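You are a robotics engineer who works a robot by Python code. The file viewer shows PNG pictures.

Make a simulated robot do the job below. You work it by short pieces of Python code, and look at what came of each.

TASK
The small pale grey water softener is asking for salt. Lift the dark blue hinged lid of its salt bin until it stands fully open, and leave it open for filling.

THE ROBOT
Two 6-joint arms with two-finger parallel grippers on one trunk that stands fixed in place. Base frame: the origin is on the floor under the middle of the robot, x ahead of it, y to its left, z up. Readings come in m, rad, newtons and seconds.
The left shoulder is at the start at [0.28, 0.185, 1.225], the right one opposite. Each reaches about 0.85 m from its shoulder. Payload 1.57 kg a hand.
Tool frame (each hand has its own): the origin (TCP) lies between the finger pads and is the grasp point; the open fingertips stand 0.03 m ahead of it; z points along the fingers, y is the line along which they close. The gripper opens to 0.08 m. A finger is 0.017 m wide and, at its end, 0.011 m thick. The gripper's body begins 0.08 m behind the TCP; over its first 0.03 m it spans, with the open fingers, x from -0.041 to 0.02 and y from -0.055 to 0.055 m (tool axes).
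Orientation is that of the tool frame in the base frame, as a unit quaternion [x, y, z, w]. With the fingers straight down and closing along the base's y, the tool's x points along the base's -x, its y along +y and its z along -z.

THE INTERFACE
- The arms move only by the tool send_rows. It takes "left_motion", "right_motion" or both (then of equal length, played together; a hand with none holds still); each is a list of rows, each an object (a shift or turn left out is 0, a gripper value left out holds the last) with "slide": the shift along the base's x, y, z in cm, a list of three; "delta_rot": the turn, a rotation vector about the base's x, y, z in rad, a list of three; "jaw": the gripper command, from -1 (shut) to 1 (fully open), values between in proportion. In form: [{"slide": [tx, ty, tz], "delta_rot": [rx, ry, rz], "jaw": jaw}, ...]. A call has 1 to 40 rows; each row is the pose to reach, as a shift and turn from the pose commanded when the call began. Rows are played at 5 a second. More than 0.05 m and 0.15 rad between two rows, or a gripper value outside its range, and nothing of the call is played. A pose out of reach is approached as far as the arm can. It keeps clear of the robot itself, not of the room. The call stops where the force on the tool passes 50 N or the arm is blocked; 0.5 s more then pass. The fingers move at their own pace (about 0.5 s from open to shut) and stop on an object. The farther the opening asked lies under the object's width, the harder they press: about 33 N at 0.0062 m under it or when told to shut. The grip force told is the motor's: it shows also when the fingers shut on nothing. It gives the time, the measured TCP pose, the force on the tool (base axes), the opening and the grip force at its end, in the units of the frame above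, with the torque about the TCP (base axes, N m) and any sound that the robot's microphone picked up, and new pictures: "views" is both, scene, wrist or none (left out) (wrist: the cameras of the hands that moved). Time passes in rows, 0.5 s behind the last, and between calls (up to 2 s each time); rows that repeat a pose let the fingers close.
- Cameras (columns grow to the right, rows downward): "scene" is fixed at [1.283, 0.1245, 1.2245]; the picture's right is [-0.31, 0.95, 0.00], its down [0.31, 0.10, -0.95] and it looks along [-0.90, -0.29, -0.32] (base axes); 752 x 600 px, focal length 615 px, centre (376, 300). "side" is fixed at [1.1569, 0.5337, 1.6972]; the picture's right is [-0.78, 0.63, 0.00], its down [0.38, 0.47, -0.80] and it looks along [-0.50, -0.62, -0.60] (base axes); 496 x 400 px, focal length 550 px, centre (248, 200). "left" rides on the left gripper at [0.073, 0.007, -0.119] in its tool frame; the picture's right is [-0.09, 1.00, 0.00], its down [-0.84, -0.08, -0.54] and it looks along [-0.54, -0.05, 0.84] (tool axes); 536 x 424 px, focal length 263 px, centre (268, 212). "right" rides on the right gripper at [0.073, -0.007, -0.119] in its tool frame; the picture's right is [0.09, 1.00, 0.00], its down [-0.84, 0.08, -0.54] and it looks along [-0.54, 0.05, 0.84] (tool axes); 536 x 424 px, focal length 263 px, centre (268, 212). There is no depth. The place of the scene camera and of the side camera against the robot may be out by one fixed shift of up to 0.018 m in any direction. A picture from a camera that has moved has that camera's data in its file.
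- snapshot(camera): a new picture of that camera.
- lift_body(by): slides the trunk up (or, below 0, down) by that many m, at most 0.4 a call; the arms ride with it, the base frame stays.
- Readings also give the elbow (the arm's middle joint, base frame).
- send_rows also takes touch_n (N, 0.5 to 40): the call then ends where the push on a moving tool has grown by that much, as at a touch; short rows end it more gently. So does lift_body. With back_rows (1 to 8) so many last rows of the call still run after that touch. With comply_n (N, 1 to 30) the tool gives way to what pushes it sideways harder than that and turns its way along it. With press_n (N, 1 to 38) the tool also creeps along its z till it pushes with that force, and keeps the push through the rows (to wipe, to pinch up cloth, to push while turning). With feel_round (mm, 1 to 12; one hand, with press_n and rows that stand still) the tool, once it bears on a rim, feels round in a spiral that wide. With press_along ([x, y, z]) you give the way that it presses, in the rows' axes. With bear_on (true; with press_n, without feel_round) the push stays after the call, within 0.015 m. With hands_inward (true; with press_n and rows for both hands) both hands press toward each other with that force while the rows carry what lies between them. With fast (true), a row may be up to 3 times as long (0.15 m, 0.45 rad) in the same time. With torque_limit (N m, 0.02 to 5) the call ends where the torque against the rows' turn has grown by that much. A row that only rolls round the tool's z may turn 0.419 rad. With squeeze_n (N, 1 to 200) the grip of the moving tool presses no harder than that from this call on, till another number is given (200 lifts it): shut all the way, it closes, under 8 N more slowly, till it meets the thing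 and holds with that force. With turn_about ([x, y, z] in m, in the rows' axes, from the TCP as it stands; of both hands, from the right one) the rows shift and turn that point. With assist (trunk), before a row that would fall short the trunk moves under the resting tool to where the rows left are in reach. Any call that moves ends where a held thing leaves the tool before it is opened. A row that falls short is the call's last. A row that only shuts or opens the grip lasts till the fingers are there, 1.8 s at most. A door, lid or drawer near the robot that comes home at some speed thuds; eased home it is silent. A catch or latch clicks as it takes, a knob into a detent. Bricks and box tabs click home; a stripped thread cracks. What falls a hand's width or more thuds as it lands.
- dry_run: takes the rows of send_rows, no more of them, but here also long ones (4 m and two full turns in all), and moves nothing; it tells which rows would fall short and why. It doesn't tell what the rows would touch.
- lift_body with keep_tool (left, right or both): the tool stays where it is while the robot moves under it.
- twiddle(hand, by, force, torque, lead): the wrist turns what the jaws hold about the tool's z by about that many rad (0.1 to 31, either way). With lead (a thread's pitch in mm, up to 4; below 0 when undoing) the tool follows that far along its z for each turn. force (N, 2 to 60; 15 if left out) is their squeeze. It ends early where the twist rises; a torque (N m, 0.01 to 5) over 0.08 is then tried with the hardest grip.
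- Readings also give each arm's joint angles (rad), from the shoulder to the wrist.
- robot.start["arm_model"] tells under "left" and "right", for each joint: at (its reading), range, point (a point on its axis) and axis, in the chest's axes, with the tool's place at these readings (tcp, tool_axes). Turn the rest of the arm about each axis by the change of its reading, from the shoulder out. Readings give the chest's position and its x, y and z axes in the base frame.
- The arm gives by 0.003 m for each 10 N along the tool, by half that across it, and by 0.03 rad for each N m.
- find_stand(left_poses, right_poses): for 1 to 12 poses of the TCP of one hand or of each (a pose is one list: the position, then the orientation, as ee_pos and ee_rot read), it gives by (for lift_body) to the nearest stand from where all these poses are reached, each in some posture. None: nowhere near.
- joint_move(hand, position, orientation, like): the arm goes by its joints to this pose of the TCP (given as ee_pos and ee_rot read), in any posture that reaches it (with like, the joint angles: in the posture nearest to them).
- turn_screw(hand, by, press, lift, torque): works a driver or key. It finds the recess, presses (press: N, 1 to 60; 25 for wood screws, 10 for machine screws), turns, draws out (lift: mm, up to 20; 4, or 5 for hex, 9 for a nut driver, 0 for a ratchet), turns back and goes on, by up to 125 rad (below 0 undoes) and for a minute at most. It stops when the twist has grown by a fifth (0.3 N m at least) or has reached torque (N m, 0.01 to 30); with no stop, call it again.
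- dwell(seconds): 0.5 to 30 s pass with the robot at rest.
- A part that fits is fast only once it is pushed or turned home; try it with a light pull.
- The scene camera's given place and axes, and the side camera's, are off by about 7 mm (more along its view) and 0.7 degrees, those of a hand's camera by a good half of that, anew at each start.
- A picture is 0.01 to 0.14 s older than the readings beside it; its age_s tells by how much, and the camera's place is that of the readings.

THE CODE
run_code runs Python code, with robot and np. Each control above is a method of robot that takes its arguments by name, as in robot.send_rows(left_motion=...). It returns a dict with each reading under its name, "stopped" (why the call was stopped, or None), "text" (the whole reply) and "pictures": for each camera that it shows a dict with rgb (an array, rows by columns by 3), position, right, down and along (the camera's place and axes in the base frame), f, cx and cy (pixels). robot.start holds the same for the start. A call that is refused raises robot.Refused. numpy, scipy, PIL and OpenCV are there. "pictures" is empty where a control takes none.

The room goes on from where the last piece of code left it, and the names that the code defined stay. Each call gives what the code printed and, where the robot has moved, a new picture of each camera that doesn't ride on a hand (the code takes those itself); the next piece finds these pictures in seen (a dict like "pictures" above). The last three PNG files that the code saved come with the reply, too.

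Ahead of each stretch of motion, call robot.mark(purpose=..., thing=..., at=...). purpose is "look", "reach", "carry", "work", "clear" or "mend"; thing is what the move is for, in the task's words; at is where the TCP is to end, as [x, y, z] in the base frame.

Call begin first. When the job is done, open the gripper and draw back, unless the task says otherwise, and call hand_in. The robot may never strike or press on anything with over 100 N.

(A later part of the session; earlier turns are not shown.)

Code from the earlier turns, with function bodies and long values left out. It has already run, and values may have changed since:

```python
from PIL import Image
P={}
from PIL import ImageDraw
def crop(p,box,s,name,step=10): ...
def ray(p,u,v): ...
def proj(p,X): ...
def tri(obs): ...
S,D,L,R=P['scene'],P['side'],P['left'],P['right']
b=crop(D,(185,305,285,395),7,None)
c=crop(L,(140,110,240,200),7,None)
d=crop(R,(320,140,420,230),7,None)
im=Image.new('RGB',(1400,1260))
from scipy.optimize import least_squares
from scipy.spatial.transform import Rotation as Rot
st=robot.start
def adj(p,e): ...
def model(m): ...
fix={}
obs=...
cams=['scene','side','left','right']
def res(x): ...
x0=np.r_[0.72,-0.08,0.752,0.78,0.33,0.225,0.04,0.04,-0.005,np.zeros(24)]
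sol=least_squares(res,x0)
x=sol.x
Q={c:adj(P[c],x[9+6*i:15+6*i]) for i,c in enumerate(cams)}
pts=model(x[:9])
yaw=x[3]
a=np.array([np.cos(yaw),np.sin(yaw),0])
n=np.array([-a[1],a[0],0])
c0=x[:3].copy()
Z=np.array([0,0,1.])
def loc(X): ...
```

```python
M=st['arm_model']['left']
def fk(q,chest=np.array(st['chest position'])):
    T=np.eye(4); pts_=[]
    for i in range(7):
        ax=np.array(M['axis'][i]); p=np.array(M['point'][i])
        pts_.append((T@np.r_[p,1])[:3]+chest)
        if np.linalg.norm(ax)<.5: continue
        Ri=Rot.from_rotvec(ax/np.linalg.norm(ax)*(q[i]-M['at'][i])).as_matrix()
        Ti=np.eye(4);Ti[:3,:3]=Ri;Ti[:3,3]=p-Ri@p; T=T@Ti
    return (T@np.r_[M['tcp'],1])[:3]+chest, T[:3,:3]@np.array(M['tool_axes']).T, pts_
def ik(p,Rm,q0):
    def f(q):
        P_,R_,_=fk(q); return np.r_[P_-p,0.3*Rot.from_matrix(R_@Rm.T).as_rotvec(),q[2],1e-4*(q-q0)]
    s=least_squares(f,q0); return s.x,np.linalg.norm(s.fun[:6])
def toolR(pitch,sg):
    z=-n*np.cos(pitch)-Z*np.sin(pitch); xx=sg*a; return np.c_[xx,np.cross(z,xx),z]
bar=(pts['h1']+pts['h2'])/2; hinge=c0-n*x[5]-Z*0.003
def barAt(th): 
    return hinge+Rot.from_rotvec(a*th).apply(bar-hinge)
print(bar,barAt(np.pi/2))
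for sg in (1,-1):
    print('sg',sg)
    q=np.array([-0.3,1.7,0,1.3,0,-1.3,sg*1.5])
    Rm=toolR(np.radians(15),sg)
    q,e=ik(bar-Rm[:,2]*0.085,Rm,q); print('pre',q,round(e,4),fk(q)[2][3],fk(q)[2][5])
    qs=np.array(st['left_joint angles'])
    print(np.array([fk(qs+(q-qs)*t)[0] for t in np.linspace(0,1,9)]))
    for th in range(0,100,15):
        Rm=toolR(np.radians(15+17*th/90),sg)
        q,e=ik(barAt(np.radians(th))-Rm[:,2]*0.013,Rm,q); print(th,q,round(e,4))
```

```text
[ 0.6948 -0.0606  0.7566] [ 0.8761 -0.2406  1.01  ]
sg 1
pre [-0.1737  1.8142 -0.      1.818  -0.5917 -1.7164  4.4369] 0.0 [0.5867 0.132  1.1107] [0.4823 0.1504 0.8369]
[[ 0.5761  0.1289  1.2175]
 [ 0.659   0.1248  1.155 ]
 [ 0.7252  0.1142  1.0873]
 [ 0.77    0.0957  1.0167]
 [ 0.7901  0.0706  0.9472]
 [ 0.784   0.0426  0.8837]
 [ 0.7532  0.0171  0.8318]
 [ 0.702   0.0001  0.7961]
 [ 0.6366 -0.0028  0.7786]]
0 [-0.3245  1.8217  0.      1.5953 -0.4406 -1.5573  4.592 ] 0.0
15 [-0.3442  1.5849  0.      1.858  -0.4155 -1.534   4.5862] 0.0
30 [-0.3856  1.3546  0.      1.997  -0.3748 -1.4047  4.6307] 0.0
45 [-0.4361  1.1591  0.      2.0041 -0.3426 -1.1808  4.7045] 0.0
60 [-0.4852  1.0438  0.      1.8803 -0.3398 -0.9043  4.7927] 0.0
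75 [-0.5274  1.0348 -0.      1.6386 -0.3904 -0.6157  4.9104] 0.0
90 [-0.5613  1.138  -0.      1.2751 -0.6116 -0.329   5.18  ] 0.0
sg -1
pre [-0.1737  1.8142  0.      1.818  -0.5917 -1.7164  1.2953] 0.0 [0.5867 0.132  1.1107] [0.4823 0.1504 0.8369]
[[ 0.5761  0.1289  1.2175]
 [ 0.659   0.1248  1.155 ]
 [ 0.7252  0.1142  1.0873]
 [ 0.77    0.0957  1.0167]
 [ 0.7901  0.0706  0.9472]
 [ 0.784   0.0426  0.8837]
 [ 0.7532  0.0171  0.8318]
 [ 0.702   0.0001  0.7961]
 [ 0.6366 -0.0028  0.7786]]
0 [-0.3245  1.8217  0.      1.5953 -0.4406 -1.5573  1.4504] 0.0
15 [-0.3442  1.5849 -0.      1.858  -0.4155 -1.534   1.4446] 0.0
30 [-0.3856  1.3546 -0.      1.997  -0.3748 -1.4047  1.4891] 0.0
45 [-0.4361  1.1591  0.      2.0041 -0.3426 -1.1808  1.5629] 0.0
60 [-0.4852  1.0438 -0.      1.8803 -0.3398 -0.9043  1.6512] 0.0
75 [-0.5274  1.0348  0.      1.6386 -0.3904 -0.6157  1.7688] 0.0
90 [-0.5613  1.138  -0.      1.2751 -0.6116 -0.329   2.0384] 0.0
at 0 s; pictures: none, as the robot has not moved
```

```python
def mkrows(p0,R0,poses,jaws=None):
    rows=[]
    for i,(p,Rm) in enumerate(poses):
        r={'slide':[float(v) for v in (p-p0)*100],'delta_rot':[float(v) for v in Rot.from_matrix(Rm@R0.T).as_rotvec()]}
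        if jaws is not None: r['jaw']=float(jaws[i])
        rows.append(r)
    return rows
def steps(p0,R0,poses):
    ps=[(p0,R0)]+poses
    return max(np.linalg.norm(ps[i+1][0]-ps[i][0]) for i in range(len(poses))),max(Rot.from_matrix(ps[i+1][1]@ps[i][1].T).magnitude() for i in range(len(poses)))
def ease(N,f=0.25):
    t=(np.arange(N)+.5)/N; v=np.minimum(1,np.minimum(t,1-t)/f); return np.cumsum(v)/v.sum()
p0=np.array(st['left_ee_pos']); R0=Rot.from_quat(st['left_ee_rot']).as_matrix()
Rg=toolR(np.radians(15),-1); pre=bar-Rg[:,2]*0.08
qs=np.array(st['left_joint angles']); qe,_=ik(pre,Rg,np.array([-0.17,1.8,0,1.8,-.6,-1.7,1.3]))
poses=[];q=qs.copy();ss=ease(20)
for s in ss:
    pt=p0+(pre-p0)*s-Rg[:,2]*0.03*np.sin(np.pi*s**2)
    qi=qs+(qe-qs)*s
    def f(v):
        qq=qi.copy(); qq[[0,1,3]]=v; return fk(qq)[0]-pt
    v=least_squares(f,q[[0,1,3]]).x; q=qi.copy(); q[[0,1,3]]=v
    poses.append((pt,fk(q)[1])); print(round(s,2),q,pt,fk(q)[2][5])
rowsA=mkrows(p0,R0,poses,1-ss)
print(steps(p0,R0,poses))
print(robot.dry_run(left_motion=rowsA)['text'])
arc=[]
for th in range(0,97,8):
    Rm=toolR(np.radians(15+17*th/90),-1); arc.append((barAt(np.radians(th))-Rm[:,2]*0.013,Rm))
print(robot.dry_run(left_motion=mkrows(p0,R0,poses+arc)))
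```

```text
0.01 [-0.1997 -0.0212 -0.      2.1154 -0.0039  1.0425  0.1975] [0.575  0.1269 1.2137] [0.5738 0.1264 1.4387]
0.03 [-0.2146 -0.0194 -0.      2.1464 -0.0154  0.9872  0.2198] [0.5763 0.1243 1.2049] [0.5696 0.1228 1.4298]
0.06 [-0.2374 -0.0131 -0.      2.1965 -0.0347  0.8949  0.2571] [0.5783 0.12   1.1903] [0.5629 0.1174 1.4148]
0.11 [-0.2651  0.0031 -0.      2.2627 -0.0617  0.7656  0.3093] [0.5808 0.1142 1.17  ] [0.5542 0.1115 1.3934]
0.17 [-0.2926  0.0371 -0.      2.34   -0.0963  0.5995  0.3764] [0.5837 0.1073 1.1441] [0.5444 0.1063 1.3656]
0.23 [-0.312   0.0928 -0.      2.4142 -0.1349  0.4149  0.451 ] [0.5864 0.1    1.1154] [0.5353 0.1037 1.3345]
0.3 [-0.3194  0.1673 -0.      2.4751 -0.1734  0.2303  0.5255] [0.5885 0.0933 1.087 ] [0.5283 0.1039 1.3035]
0.37 [-0.3155  0.2595 -0.      2.5218 -0.212   0.0457  0.6001] [0.5901 0.087  1.0587] [0.523  0.1067 1.2726]
0.43 [-0.3013  0.3678 -0.      2.554  -0.2505 -0.1389  0.6746] [0.5915 0.0811 1.0306] [0.5192 0.1116 1.2415]
0.5 [-0.2787  0.4909 -0.      2.5711 -0.289  -0.3235  0.7492] [0.5927 0.0753 1.0025] [0.5163 0.1183 1.2096]
0.57 [-0.2505  0.6274 -0.      2.5721 -0.3276 -0.5081  0.8238] [0.5942 0.0692 0.9742] [0.5137 0.1261 1.1765]
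0.63 [-0.2201  0.7759 -0.      2.555  -0.3661 -0.6927  0.8983] [0.5964 0.0624 0.9458] [0.5108 0.1343 1.1411]
0.7 [-0.1916  0.9354 -0.      2.5164 -0.4047 -0.8773  0.9729] [0.5998 0.0544 0.9169] [0.5072 0.1418 1.1024]
0.77 [-0.1695  1.105  -0.      2.451  -0.4432 -1.0619  1.0474] [0.6049 0.0447 0.8873] [0.5025 0.1478 1.0591]
0.83 [-0.1579  1.2845 -0.      2.3502 -0.4817 -1.2465  1.122 ] [0.6122 0.0329 0.8569] [0.4969 0.1513 1.0095]
0.89 [-0.1586  1.4565 -0.      2.2175 -0.5164 -1.4126  1.1891] [0.6208 0.0202 0.8288] [0.4915 0.152  0.9574]
0.94 [-0.1669  1.6008 -0.      2.0744 -0.5434 -1.5418  1.2413] [0.6287 0.0092 0.8065] [0.4878 0.1508 0.91  ]
0.97 [-0.1768  1.7135 -0.      1.9404 -0.5627 -1.6341  1.2786] [0.6349 0.0008 0.7903] [0.4861 0.149  0.871 ]
0.99 [-0.1842  1.7874 -0.      1.8415 -0.5742 -1.6895  1.3009] [ 0.6387 -0.0044  0.7806] [0.4857 0.1475 0.8448]
1.0 [-0.1869  1.8136 -0.      1.8044 -0.5781 -1.708   1.3084] [ 0.64   -0.0062  0.7773] [0.4857 0.147  0.8356]
(np.float64(0.03343175138155204), 0.15869170894607515)
every row is in reach
{'stopped': None, 'text': 'every row is in reach', 'every row is in reach': '', 'pictures': {}}
at 0 s; pictures: scene, side
```

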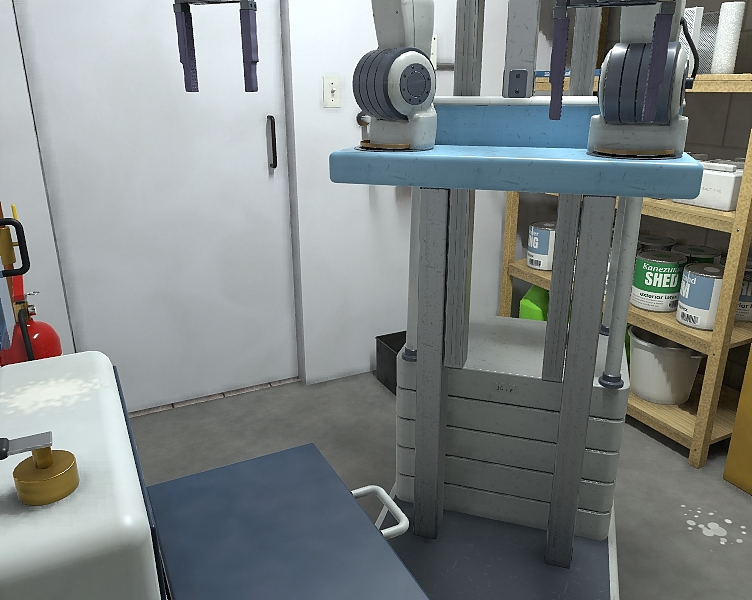

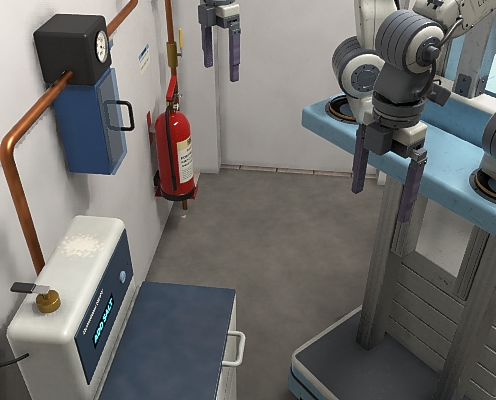

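```python
poses=[];q=qs.copy();ss=ease(23);qq_=[]
for s in ss:
    pt=p0+(pre-p0)*s-n*0.02*np.sin(np.pi*s)*(1-s)
    qi=qs+(qe-qs)*s
    def f(v):
        qq=qi.copy(); qq[[0,1,3]]=v; return fk(qq)[0]-pt
    v=least_squares(f,q[[0,1,3]]).x; q=qi.copy(); q[[0,1,3]]=v
    poses.append((pt,fk(q)[1])); qq_.append(q)
sp=steps(p0,R0,poses); print(sp,np.max(qq_,0))
rowsA=mkrows(p0,R0,poses,1-ss)
t=robot.dry_run(left_motion=rowsA)['text']; print(t)
if t.startswith('every row') and sp[1]<0.15 and np.max(qq_,0)[3]<2.52:
    robot.mark(purpose='reach',thing='handle of the dark blue salt bin lid',at=[float(v) for v in bar-Rg[:,2]*0.013])
    r=robot.send_rows(left_motion=rowsA,views='wrist'); print(r['text'])
    cp,cR=poses[-1]
    L2=r['pictures']['left']
    im=Image.fromarray(L2['rgb']).resize((1608,1272),Image.BICUBIC); d=ImageDraw.Draw(im)
    for k,X in pts.items():
        u,v=proj(L2,X)*3; d.ellipse([u-4,v-4,u+4,v+4],outline='red'); d.text((u+6,v),k,fill='red')
    im.save('l2.png')
```

```text
(np.float64(0.027387864036481566), 0.14098805622677202) [-0.183   1.8136 -0.      2.4906 -0.0029  1.0471  1.3084]
every row is in reach
time_s: 5.0
left_ee_pos: [0.6397, -0.0065, 0.7786]
left_ee_rot: [-0.306, 0.733, -0.561, 0.234]
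left_wrist_force: [0.1, 1.0, 0.3]
left_torque: [-0.01, -0.02, -0.01]
left_gripper_width: 0.0401
left_gripper_force: 0.0
left_joint angles: [-0.18, 1.81, 0.0, 1.806, -0.583, -1.705, 1.307]
left_elbow: [0.5847, 0.1277, 1.1134]
right_ee_pos: [0.5177, -0.357, 1.2451]
right_ee_rot: [0.0, 1.0, 0.0, 0.0]
right_wrist_force: [0.6, 0.5, -0.6]
right_torque: [0.01, 0.03, 0.0]
right_gripper_width: 0.08
right_gripper_force: 0.0
right_joint angles: [0.628, -0.07, 0.0, 2.054, 0.0, 1.157, -0.628]
right_elbow: [0.2932, -0.1926, 1.5535]
left joints allow a turn about the tool's z of: [4.189, -1.571]
trunk travel left (down, up): [-0.82, 0.17]
chest position: [0.2811, 0.0006, 1.2242]
chest axes: [[1.0, 0.0, -0.0001], [0.0, 1.0, 0.0], [0.0001, 0.0, 1.0]]
at 5 s; pictures: scene, side, l2.png
```

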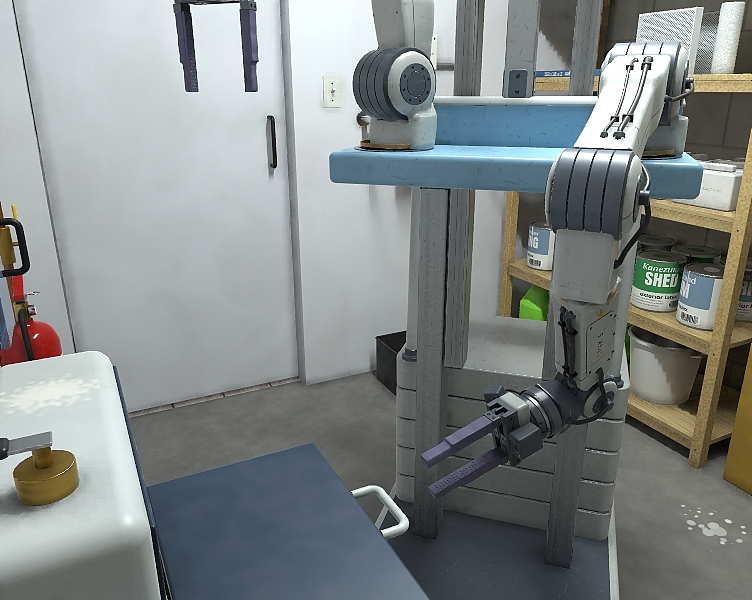

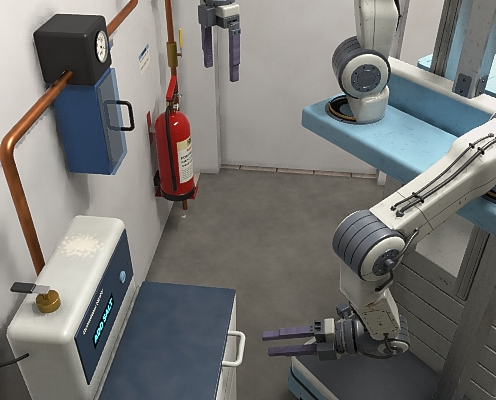

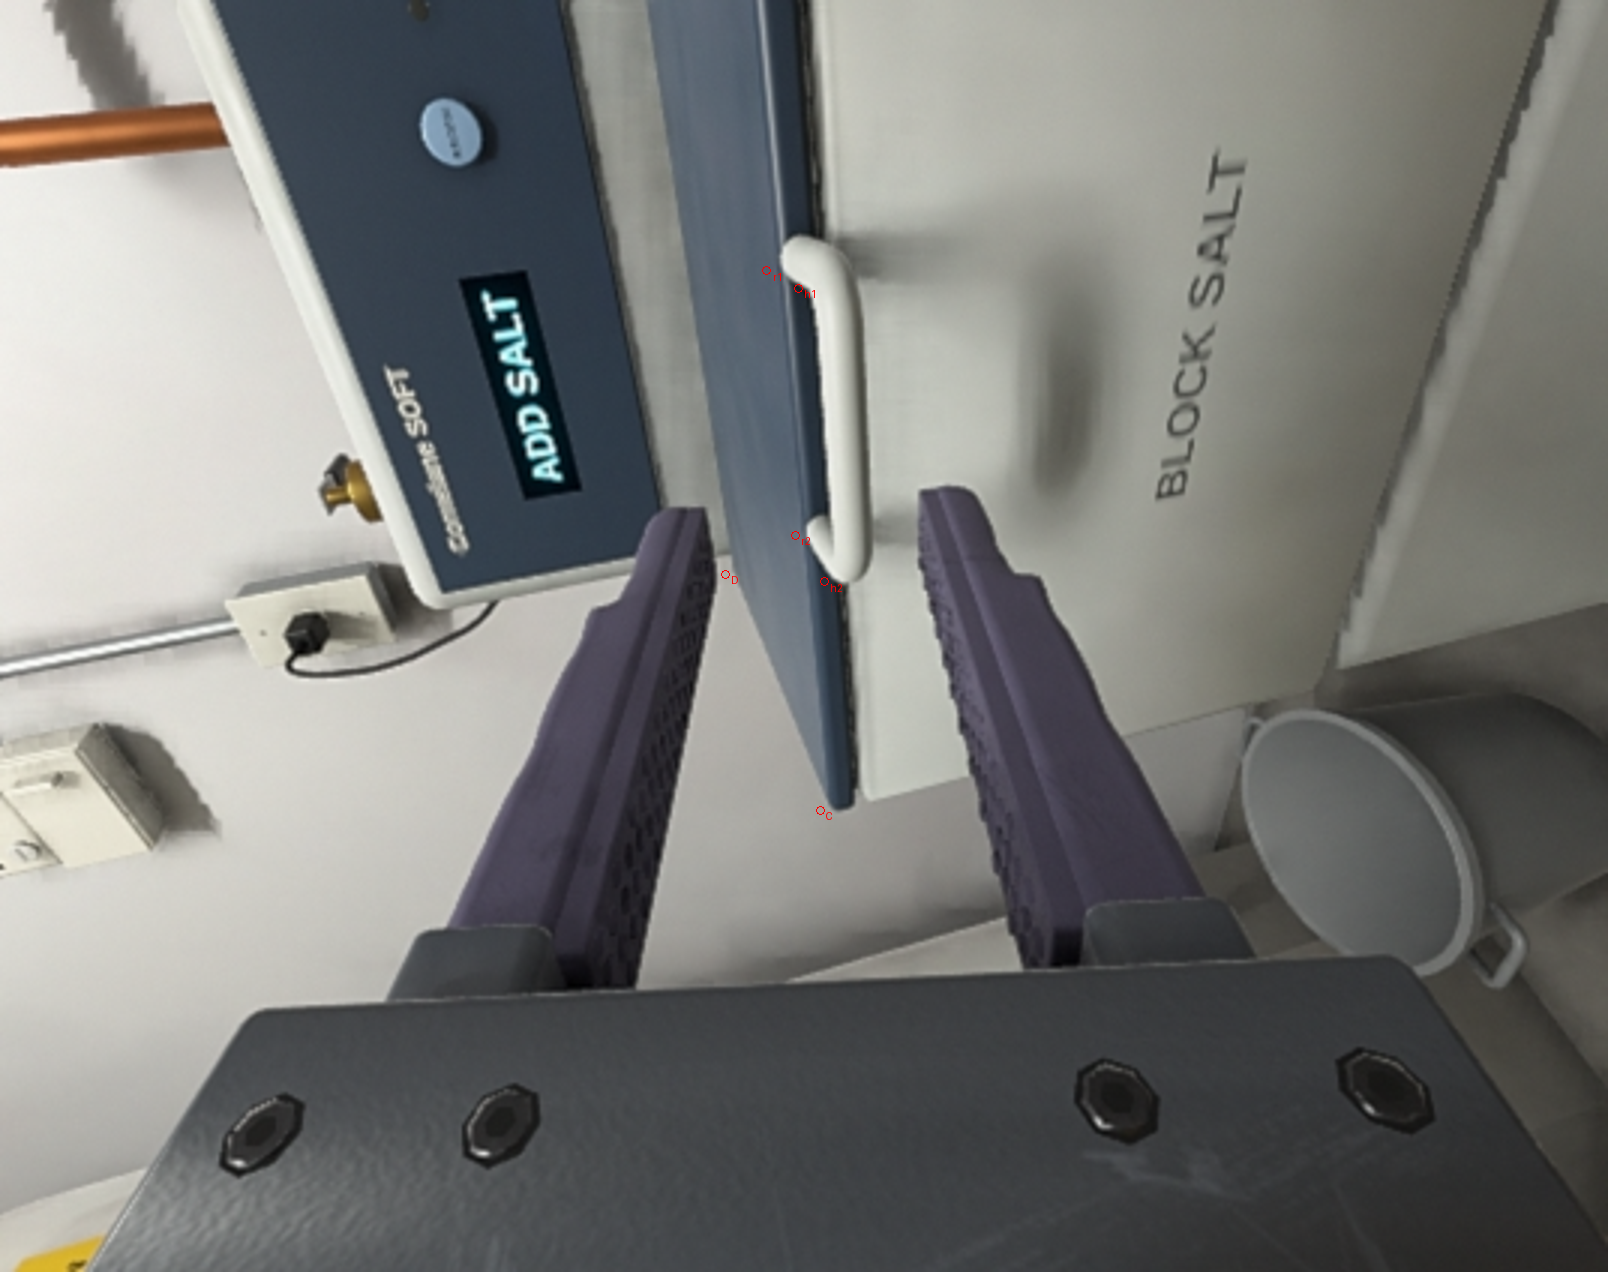

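```python
rr=robot.snapshot(camera='left'); L2=rr['pictures']['left']; print(rr['text'][:400]); print({k:v for k,v in L2.items() if k!='rgb'})
S2,D2=seen['scene'],seen['side']
crop(L2,(200,60,360,280),6,'l.png',10)
crop(S2,(340,430,480,550),9,'s.png',10)
crop(D2,(210,310,310,380),12,'d.png',10)
```

```text
taken
{'position': array([0.5053, 0.026 , 0.8048]), 'right': array([-0.1196,  0.247 , -0.9616]), 'down': array([0.2297, 0.9491, 0.2152]), 'along': array([ 0.9658, -0.1951, -0.1704]), 'f': 262.9, 'cx': 268.0, 'cy': 212.0, 'age_s': 0.022}
at 5 s; pictures: l.png, s.png, d.png
```

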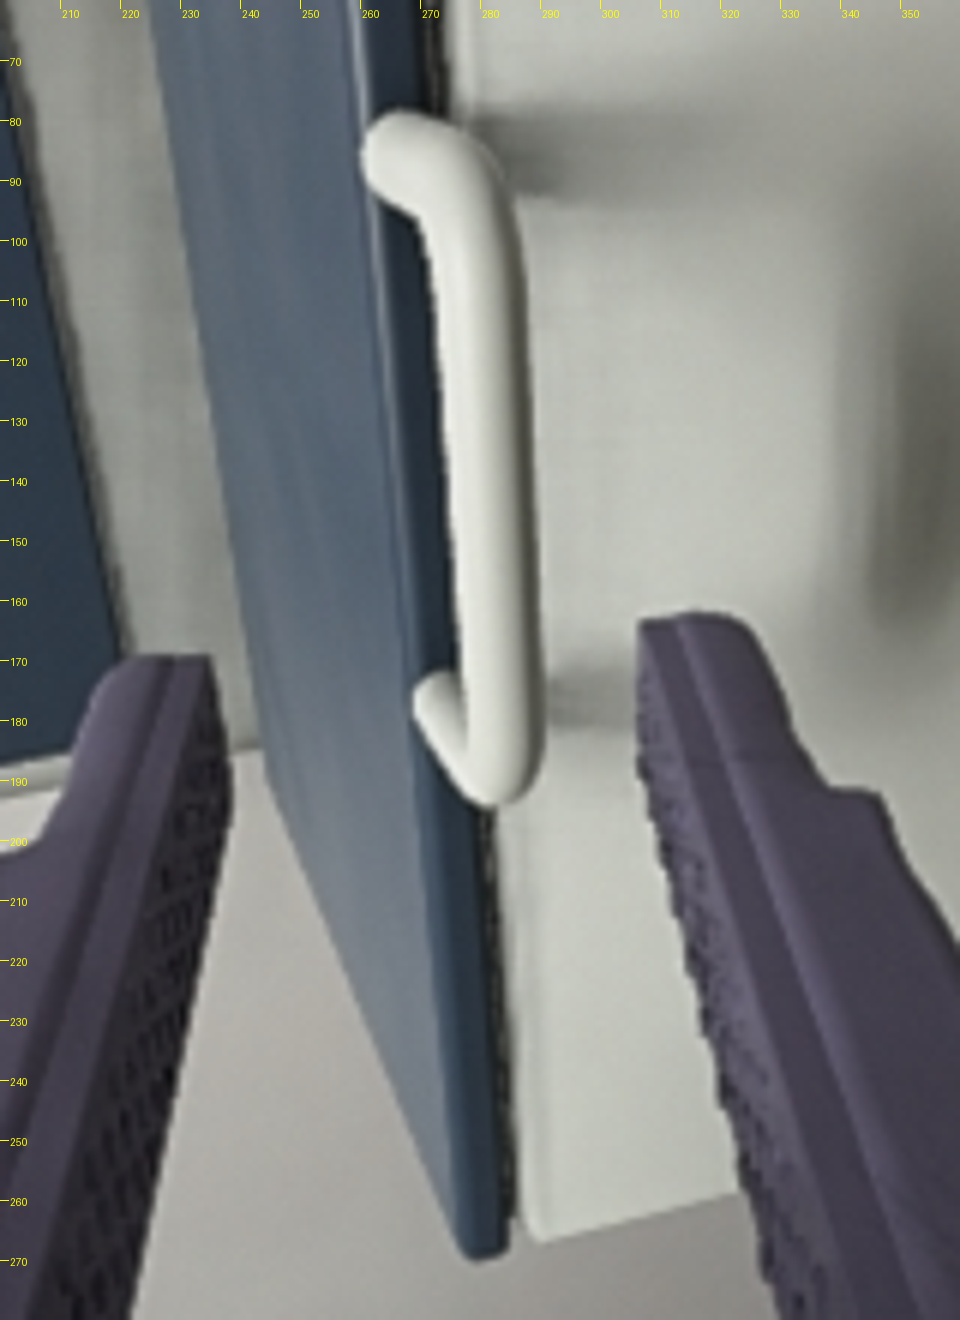

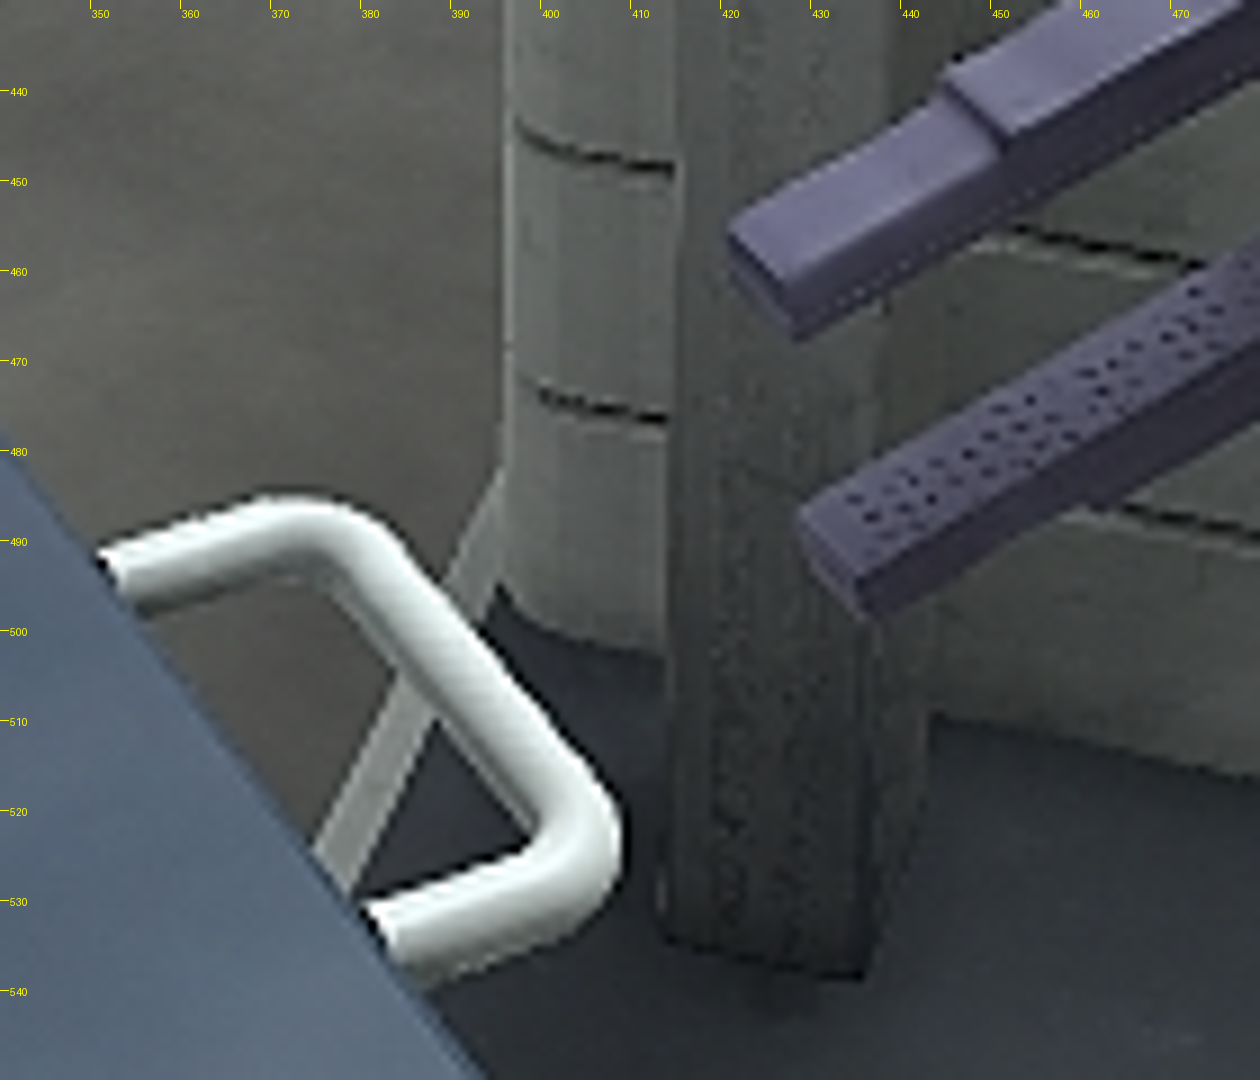

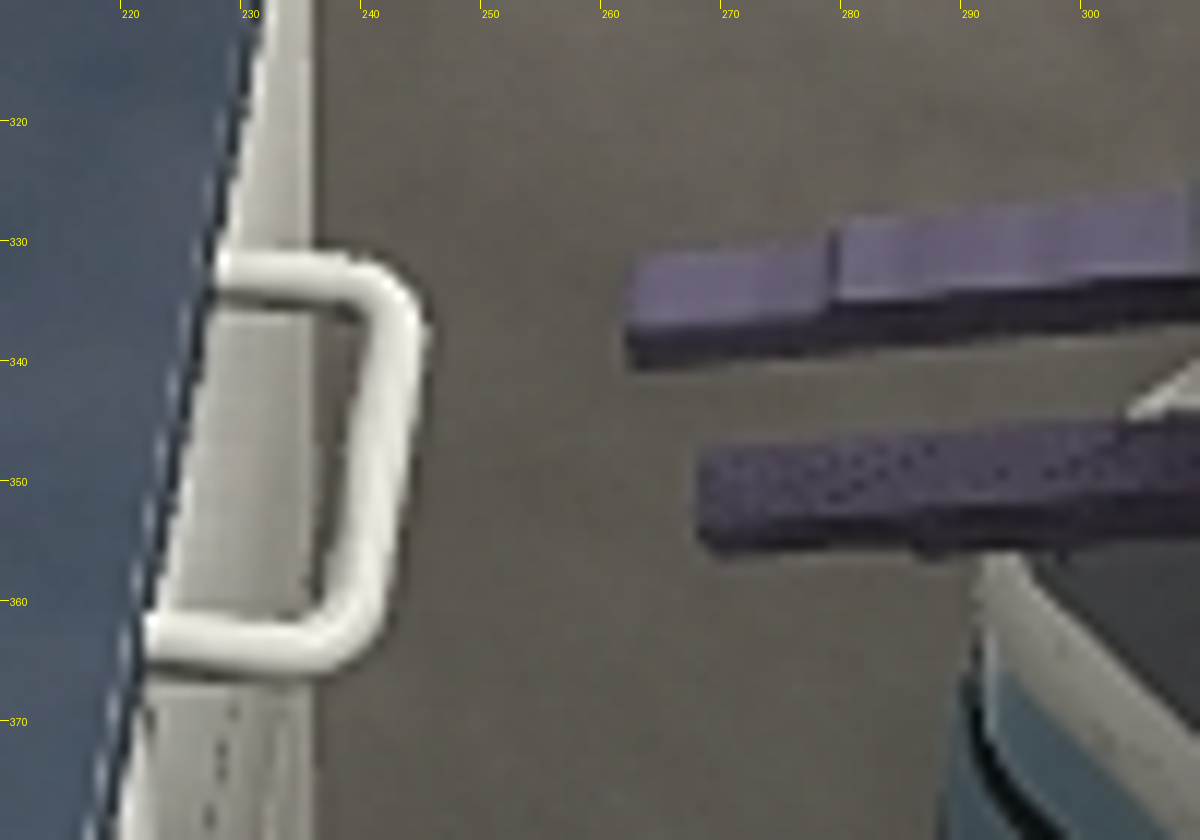

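```python
def camM(p): return np.c_[p['right'],p['down'],p['along']]
dR=camM(L2)@np.linalg.inv(camM(L)); dR=Rot.from_matrix(dR).as_matrix()
Rn=dR@R0; pn=L2['position']-dR@(L['position']-p0); print(pn,cp,Rot.from_matrix(Rn@cR.T).as_rotvec())
pn=cp.copy()
fix['u']=pn+Rn@[0,-0.0245,0.03]; fix['d']=pn+Rn@[0,0.0245,0.03]
fix['ui']=pn+Rn@[0.0075,-0.02,0.03]; fix['di']=pn+Rn@[0.0075,0.02,0.03]
obs2=obs+[('L2','r1',267,85.5),('L2','r2',274,177),('L2','h1',278,91),('L2','h2',284.8,191),('L2','C',276,269.5),('L2','D',243.5,189),
('scene','u',424.7,461.7),('scene','d',432.3,493),('side','u',262.7,335.8),('side','d',268.5,351.5),('L2','ui',235,169),('L2','di',306.3,163.5)]
def cams2(x):
    Q={c:adj(P[c],x[9+6*i:15+6*i]) for i,c in enumerate(cams)}
    e=x[21:27]; Q['L2']=adj(L2,np.r_[dR@e[:3],dR@e[3:]]); return Q
def res2(x):
    pts=model(x[:9]); pts.update(fix); r=[]; Q=cams2(x)
    for c,k,u,v in obs2: r+=list((proj(Q[c],pts[k])-[u,v])/(3 if k[:4] in('left','righ') else 1.5 if c=='L2' else 0.8))
    for i,c in enumerate(cams):
        sp,sr=(0.01,0.009) if i<2 else (0.003,0.006)
        r+=list(x[9+6*i:12+6*i]/sp)+list(x[12+6*i:15+6*i]/sr)
    return np.array(r)
sol=least_squares(res2,x,loss='soft_l1'); x=sol.x
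print(x[:9]); print(np.sqrt(np.diag(np.linalg.inv(sol.jac.T@sol.jac)))[:9]); print(x[9:].reshape(4,6)); print(np.round(sol.fun,1))
Q=cams2(x); pts=model(x[:9]); print((pts['h1']+pts['h2'])/2,bar)
print('bar dia',14.3/263*((bar-L2['position'])@L2['along']))
```

```text
[ 0.6409 -0.0054  0.781 ] [ 0.64   -0.0062  0.7773] [0.0012 0.0009 0.0032]
[ 0.7209 -0.0857  0.7516  0.7882  0.3314  0.2224  0.0404  0.034  -0.0041]
[0.0011 0.0007 0.0016 0.0043 0.0022 0.0016 0.0005 0.0008 0.0014]
[[ 0.0055 -0.0171 -0.0037 -0.     -0.0036 -0.0027]
 [-0.0042 -0.008   0.0002  0.0013  0.0034  0.0038]
 [ 0.0015  0.0006 -0.0034 -0.0075 -0.0025  0.0068]
 [-0.0009 -0.0002 -0.0011 -0.0026  0.0071  0.0003]]
[ 1.  -0.5  0.1 -0.  -0.9  0.   0.8  0.1 -0.2  0.1 -0.1  0.3 -0.1  0.4 -0.6  1.   0.7 -0.1  1.4 -0.6 -0.4 -0.3 -1.2  0.3  0.1 -0.4 -0.2 -0.8 -0.4
 -0.6 -0.3  0.2  1.3 -0.   0.3  0.2 -0.3 -0.6 -0.2  0.1  0.1  0.1  0.4 -0.   0.4  0.1  0.7 -0.4 -0.5  0.  -0.4  0.6 -0.9  0.6  0.4 -0.2  0.4 -0.
  0.2  0.1 -4.1 -1.1  0.1  0.5 -0.2  0.3 -0.  -0.2 -0.1 -0.6 -0.3  0.3 -0.2 -0.6  0.3  0.4 -0.4  0.5  1.2 -0.6  1.2  0.3 -0.1  1.2  0.2 -0.4 -0.1
  0.5 -0.4 -0.2  1.9 -0.5 -1.5 -0.2  0.5 -1.7 -0.4 -0.  -0.4 -0.3 -0.4 -0.8  0.   0.1  0.4  0.4  0.5  0.2 -1.1 -1.2 -0.4  1.1 -0.3 -0.1 -0.4 -0.4
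  1.2  0.1]
[ 0.6968 -0.0617  0.7475] [ 0.6948 -0.0606  0.7566]
bar dia 0.011317329376418486
at 5 s; pictures: none, as the robot has not moved
```

```python
yaw=x[3]; a=np.array([np.cos(yaw),np.sin(yaw),0]); n=np.array([-a[1],a[0],0]); c0=x[:3].copy()
bar=(pts['h1']+pts['h2'])/2; hinge=c0-n*x[5]-Z*0.004
Rg=toolR(np.radians(15),-1); g=bar-Rg[:,2]*0.013
ss=ease(6,0.3)
poses=[(cp+(g-cp)*s,Rg) for s in ss]+[(g,Rg)]
jaws=list(-0.25*ss)+[-1]
robot.mark(purpose='reach',thing='handle of the dark blue salt bin lid',at=[float(v) for v in g])
r=robot.send_rows(left_motion=mkrows(cp,cR,poses,jaws),squeeze_n=14,views='wrist'); print(r['text'])
cp,cR=poses[-1]
Image.fromarray(r['pictures']['left']['rgb']).resize((1072,848),Image.BICUBIC).save('l.png')
```

```text
time_s: 7.9
left_ee_pos: [0.6862, -0.052, 0.7507]
left_ee_rot: [-0.305, 0.732, -0.563, 0.233]
left_wrist_force: [0.0, -0.3, 0.4]
left_torque: [0.0, -0.01, -0.02]
left_gripper_width: 0.0108
left_gripper_force: 16.8
left_joint angles: [-0.321, 1.848, 0.0, 1.548, -0.445, -1.539, 1.459]
left_elbow: [0.5685, 0.0869, 1.1]
right_ee_pos: [0.5176, -0.357, 1.2452]
right_ee_rot: [0.0, 1.0, 0.0, 0.0]
right_wrist_force: [0.1, -0.5, 0.7]
right_torque: [0.0, -0.01, -0.02]
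right_gripper_width: 0.08
right_gripper_force: 0.0
right_joint angles: [0.628, -0.07, 0.0, 2.054, 0.0, 1.157, -0.628]
right_elbow: [0.2932, -0.1926, 1.5535]
left joints allow a turn about the tool's z of: [4.363, -1.396]
trunk travel left (down, up): [-0.82, 0.17]
chest position: [0.2811, 0.0006, 1.2242]
chest axes: [[1.0, 0.0, -0.0001], [0.0, 1.0, 0.0], [0.0001, 0.0, 1.0]]
at 8 s; pictures: scene, side, l.png
```

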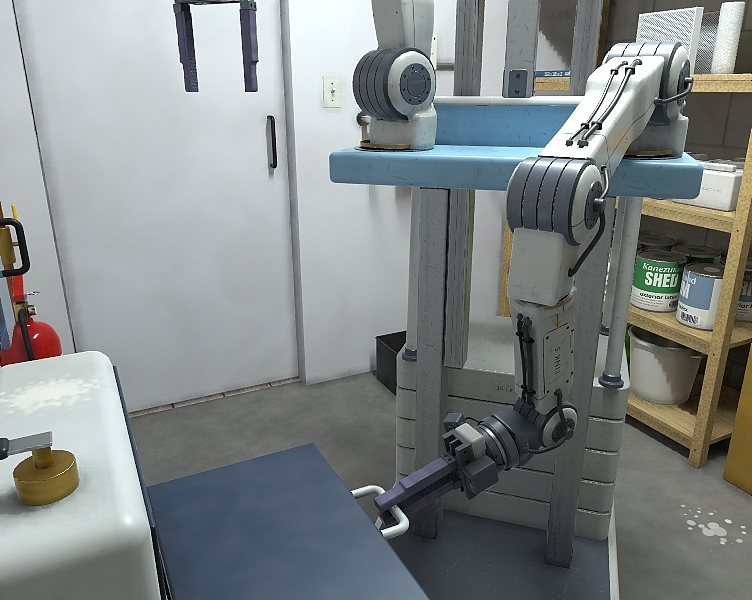

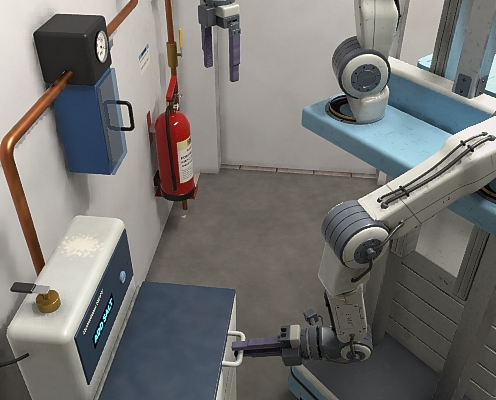

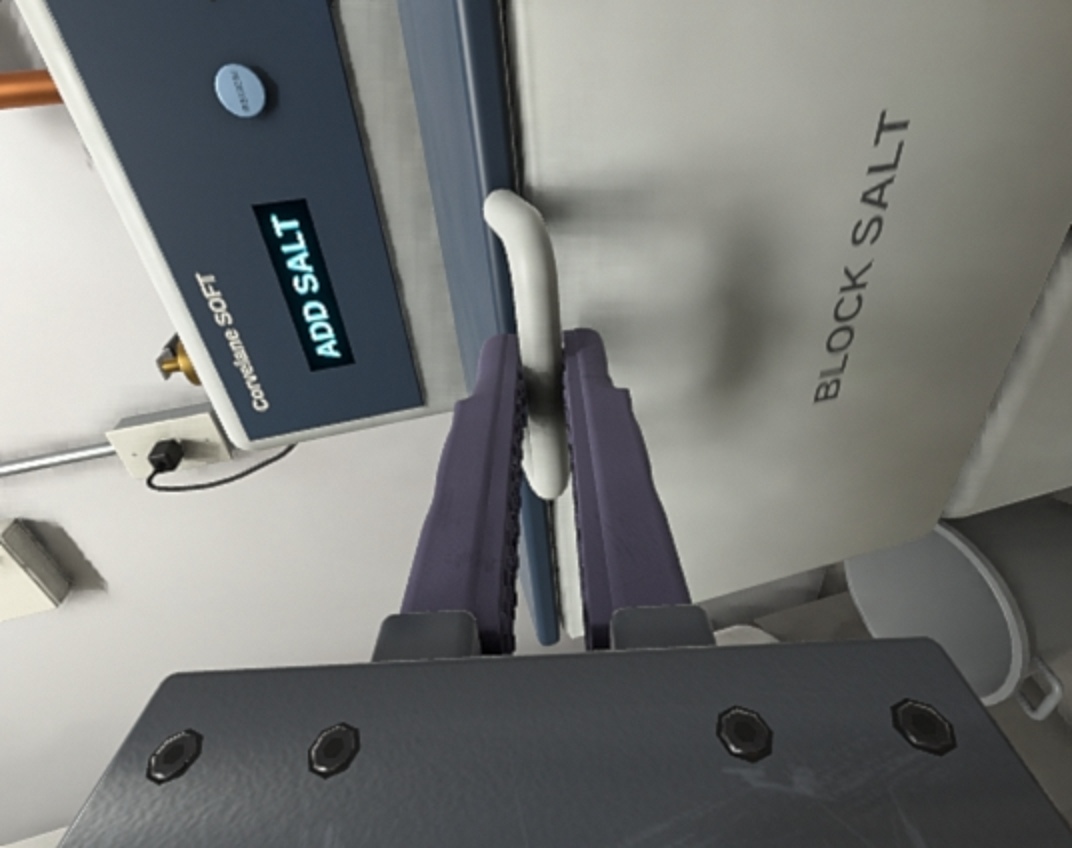

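```python
def arcpose(deg,dr=0):
    Rm=toolR(np.radians(15+17*deg/90),-1); b=barAt(np.radians(deg)); u=(b-hinge)/np.linalg.norm(b-hinge)
    return (b+u*dr-Rm[:,2]*0.013,Rm)
def report(r,deg):
    th=np.radians(deg); u=n*np.cos(th)+Z*np.sin(th); t=-n*np.sin(th)+Z*np.cos(th); F=np.array(r['left_wrist_force'])
    e=np.array(r['left_ee_pos'])-cp
    print('F rad,tan,axial',F@u,F@t,F@a,' err',e@u,e@t,e@a)
poses=[arcpose(45*s) for s in ease(12,0.25)]
print(steps(cp,cR,poses))
robot.mark(purpose='work',thing='dark blue salt bin lid',at=[float(v) for v in arcpose(90)[0]])
r=robot.send_rows(left_motion=mkrows(cp,cR,poses),views='wrist'); print(r['text'])
cp,cR=poses[-1]; report(r,45)
Image.fromarray(r['pictures']['left']['rgb']).resize((1072,848),Image.BICUBIC).save('l.png')
```

```text
(np.float64(0.022587362279871716), 0.016483665157724262)
time_s: 10.8
left_ee_pos: [0.739, -0.104, 0.9375]
left_ee_rot: [-0.321, 0.772, -0.506, 0.212]
left_wrist_force: [-6.9, 5.7, 4.5]
left_torque: [0.13, -0.07, -0.13]
left_gripper_width: 0.0109
left_gripper_force: 13.2
left_joint angles: [-0.429, 1.176, 0.0, 1.995, -0.347, -1.189, 1.557]
left_elbow: [0.5663, 0.0522, 1.3176]
right_ee_pos: [0.5172, -0.3568, 1.2453]
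right_ee_rot: [0.0, 1.0, 0.0, 0.0]
right_wrist_force: [0.3, 0.2, 0.1]
right_torque: [0.02, 0.01, 0.0]
right_gripper_width: 0.08
right_gripper_force: 0.2
right_joint angles: [0.628, -0.07, 0.0, 2.054, 0.0, 1.157, -0.628]
right_elbow: [0.2932, -0.1926, 1.5535]
left joints allow a turn about the tool's z of: [4.538, -1.396]
trunk travel left (down, up): [-0.82, 0.17]
chest position: [0.2807, 0.0008, 1.2243]
chest axes: [[1.0, 0.0, 0.0003], [0.0, 1.0, -0.0002], [-0.0003, 0.0002, 1.0]]
F rad,tan,axial 9.483645545244618 -3.1196845145656913 -0.8234292329890357  err 0.004832475182682594 5.570543207171667e-05 -0.00022349214765061718
at 11 s; pictures: scene, side, l.png
```

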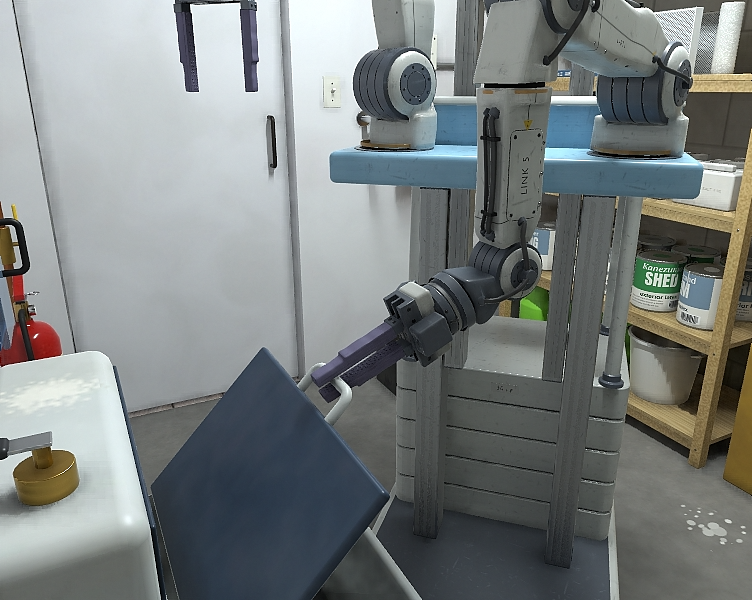

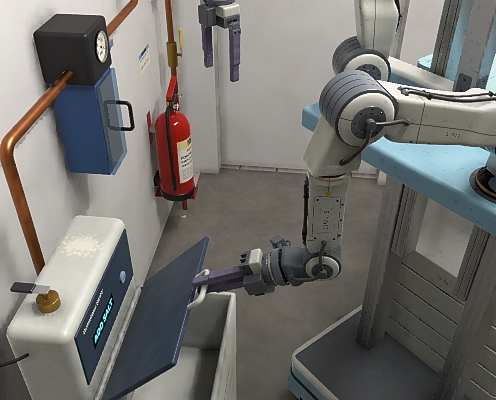

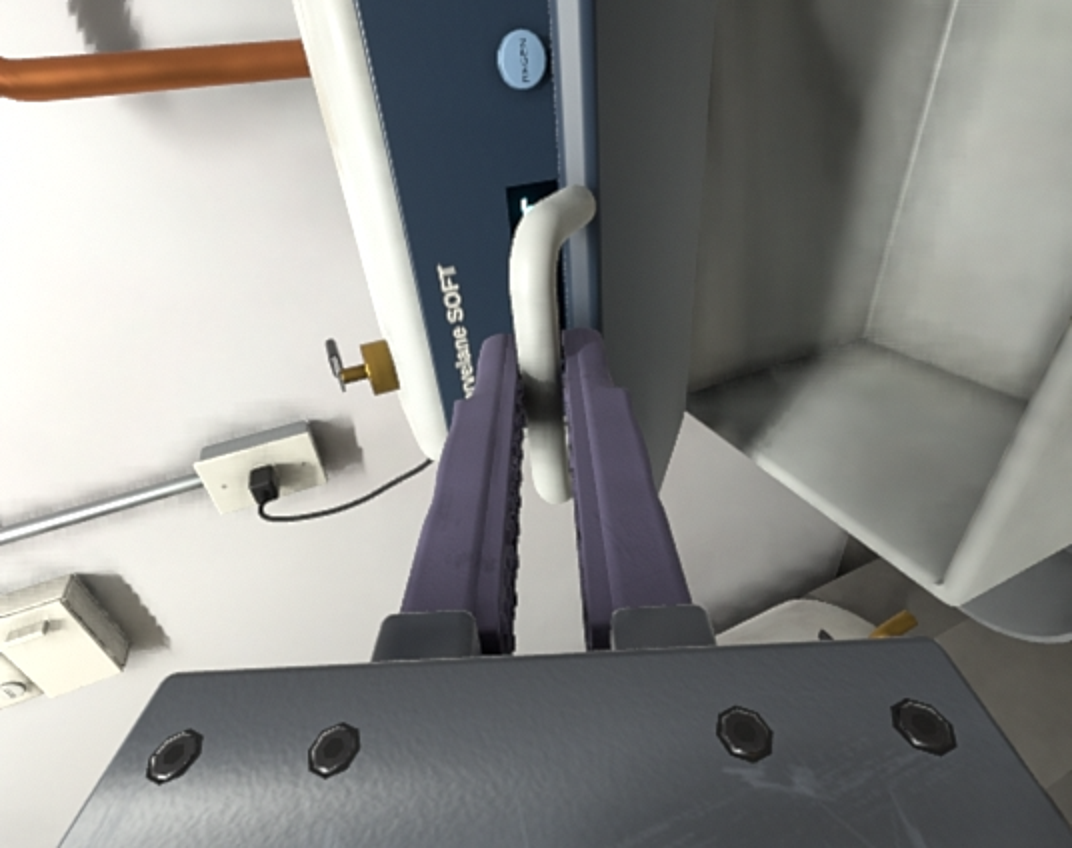

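```python
def drf(deg):
    th=np.radians(deg); return 0.006*np.sin(th)+0.002*(1-np.cos(th))-0.0013
poses=[arcpose(45+31*s,drf(45+31*s)) for s in ease(9,0.3)]
print(steps(cp,cR,poses))
r=robot.send_rows(left_motion=mkrows(cp,cR,poses),views='wrist'); print(r['text'])
cp,cR=poses[-1]; report(r,76)
Image.fromarray(r['pictures']['left']['rgb']).resize((1072,848),Image.BICUBIC).save('l.png')
```

```text
(np.float64(0.02252734302904713), 0.01613664062808795)
time_s: 13.1
left_ee_pos: [0.8247, -0.191, 1.0082]
left_ee_rot: [-0.329, 0.798, -0.467, 0.193]
left_wrist_force: [-1.4, -0.7, -5.7]
left_torque: [0.17, -0.03, -0.22]
left_gripper_width: 0.0109
left_gripper_force: 13.1
left_joint angles: [-0.525, 1.042, 0.0, 1.611, -0.414, -0.595, 1.787]
left_elbow: [0.5399, 0.0337, 1.3586]
right_ee_pos: [0.5178, -0.3572, 1.2452]
right_ee_rot: [0.0, 1.0, 0.0, 0.0]
right_wrist_force: [-0.1, -0.4, -0.3]
right_torque: [-0.01, 0.01, 0.02]
right_gripper_width: 0.08
right_gripper_force: 0.1
right_joint angles: [0.628, -0.07, 0.0, 2.054, 0.0, 1.159, -0.628]
right_elbow: [0.2932, -0.1926, 1.5535]
left joints allow a turn about the tool's z of: [4.712, -1.222]
trunk travel left (down, up): [-0.82, 0.17]
chest position: [0.2812, 0.0004, 1.2241]
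chest axes: [[1.0, -0.0001, -0.0002], [0.0001, 1.0, 0.0001], [0.0002, -0.0001, 1.0]]
F rad,tan,axial -5.409929025728345 -1.8632831301274786 -1.483524153347127  err -0.0004956778192216735 0.00021710362506703463 -0.001486695529435632
at 13 s; pictures: scene, side, l.png
```

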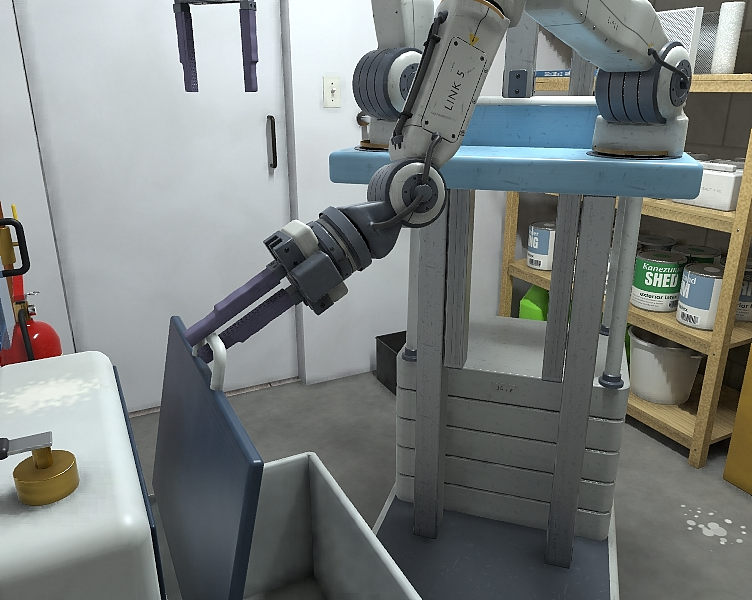

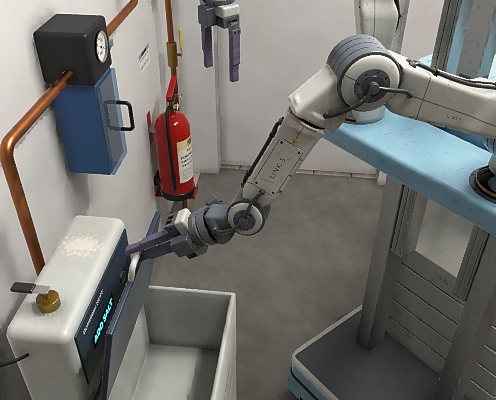

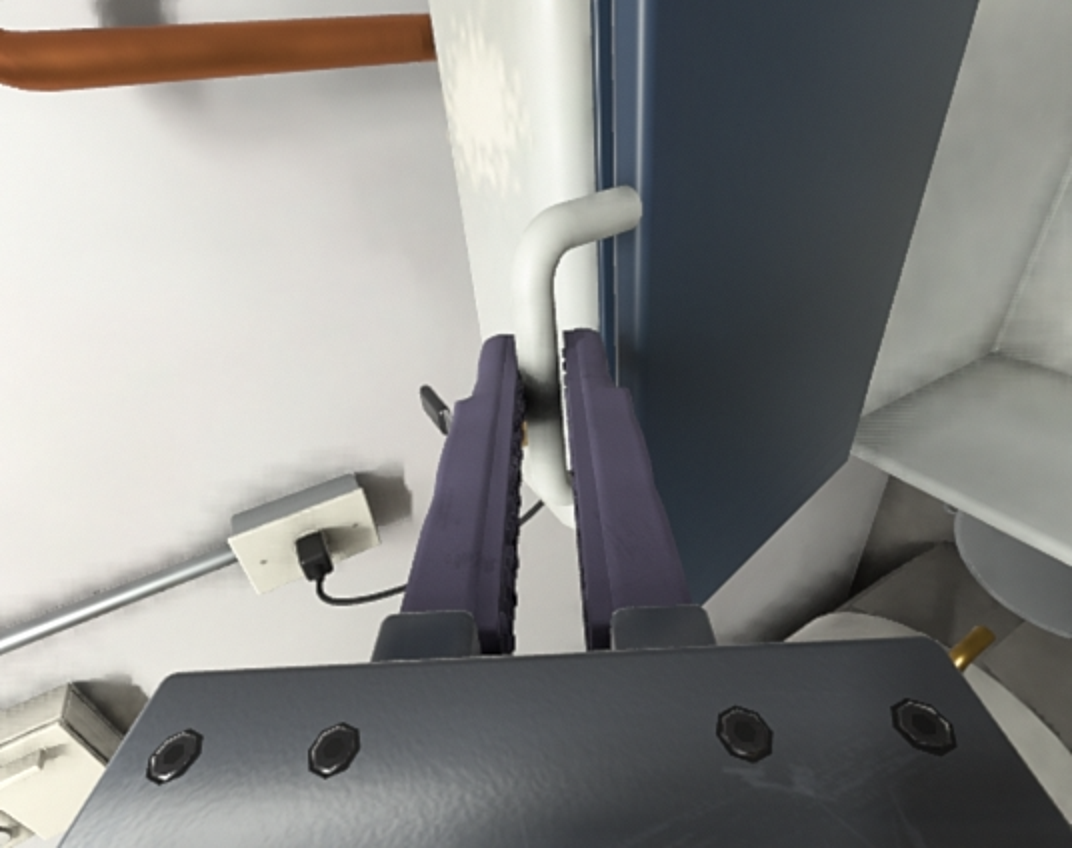

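```python
for nm,o in dict(panelTfar=[(Q['scene'],115,366),(Q['side'],125,228.5),(Q['right'],257,238.5),(Q['left'],31.5,237.5)],
 panelBfar=[(Q['side'],133.3,275),(Q['right'],258.8,205),(Q['left'],75.5,201)],
 panelTnear=[(Q['scene'],153,527),(Q['side'],74.5,337.5),(Q['right'],333.5,308),(Q['L2'],147,198)],
 button=[(Q['side'],122.9,277),(Q['right'],278,234.5),(Q['left'],90,230),(Q['L2'],150.3,44)],
 A45=[(Q['scene'],263.5,347),(Q['side'],206.5,236.5)],C45=[(Q['scene'],387,493),(Q['side'],171,361)],
 A76=[(Q['scene'],171,317),(Q['side'],157,212)]).items():
    X,e=tri(o); print(nm,X,loc(X),e)
print(x[5])
crop(seen['scene'],(90,290,330,600),4,'s.png',20)
crop(seen['side'],(60,190,240,400),6,'d.png',20)
```

```text
panelTfar [ 0.785  -0.3583  0.9296] [-0.1481 -0.2376  0.178 ] [array([-0.3, -1. ]), array([0.1, 0.3]), array([-0.3,  0.2]), array([ 0.6, -0.4])]
panelBfar [ 0.7848 -0.358   0.7908] [-0.148  -0.2373  0.0393] [array([-0.2, -0.3]), array([ 0.1, -0.4]), array([0.4, 0.2])]
panelTnear [ 0.9964 -0.1479  0.9293] [ 0.1502 -0.2392  0.1777] [array([ 3.8, -0.3]), array([0.9, 0.2]), array([-0.3,  1.8]), array([ 1.1, -1.4])]
button [ 0.8295 -0.3067  0.8516] [-0.0801 -0.2328  0.1   ] [array([ 0.2, -0.3]), array([-0.2,  0.2]), array([ 0.2, -0.3]), array([0.3, 0.4])]
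A45 [ 0.6478 -0.2477  0.9089] [-0.1664 -0.0624  0.1573] [array([0. , 0.1]), array([-0. , -0.1])]
C45 [ 0.8867 -0.0132  0.9116] [ 0.1683 -0.0664  0.16  ] [array([-1.3, -1.5]), array([0.2, 0.8])]
A76 [ 0.7217 -0.3244  0.9669] [-0.1688 -0.1689  0.2153] [array([0.6, 0.5]), array([-0.2, -0.3])]
0.22242025443957858
at 13 s; pictures: s.png, d.png
```

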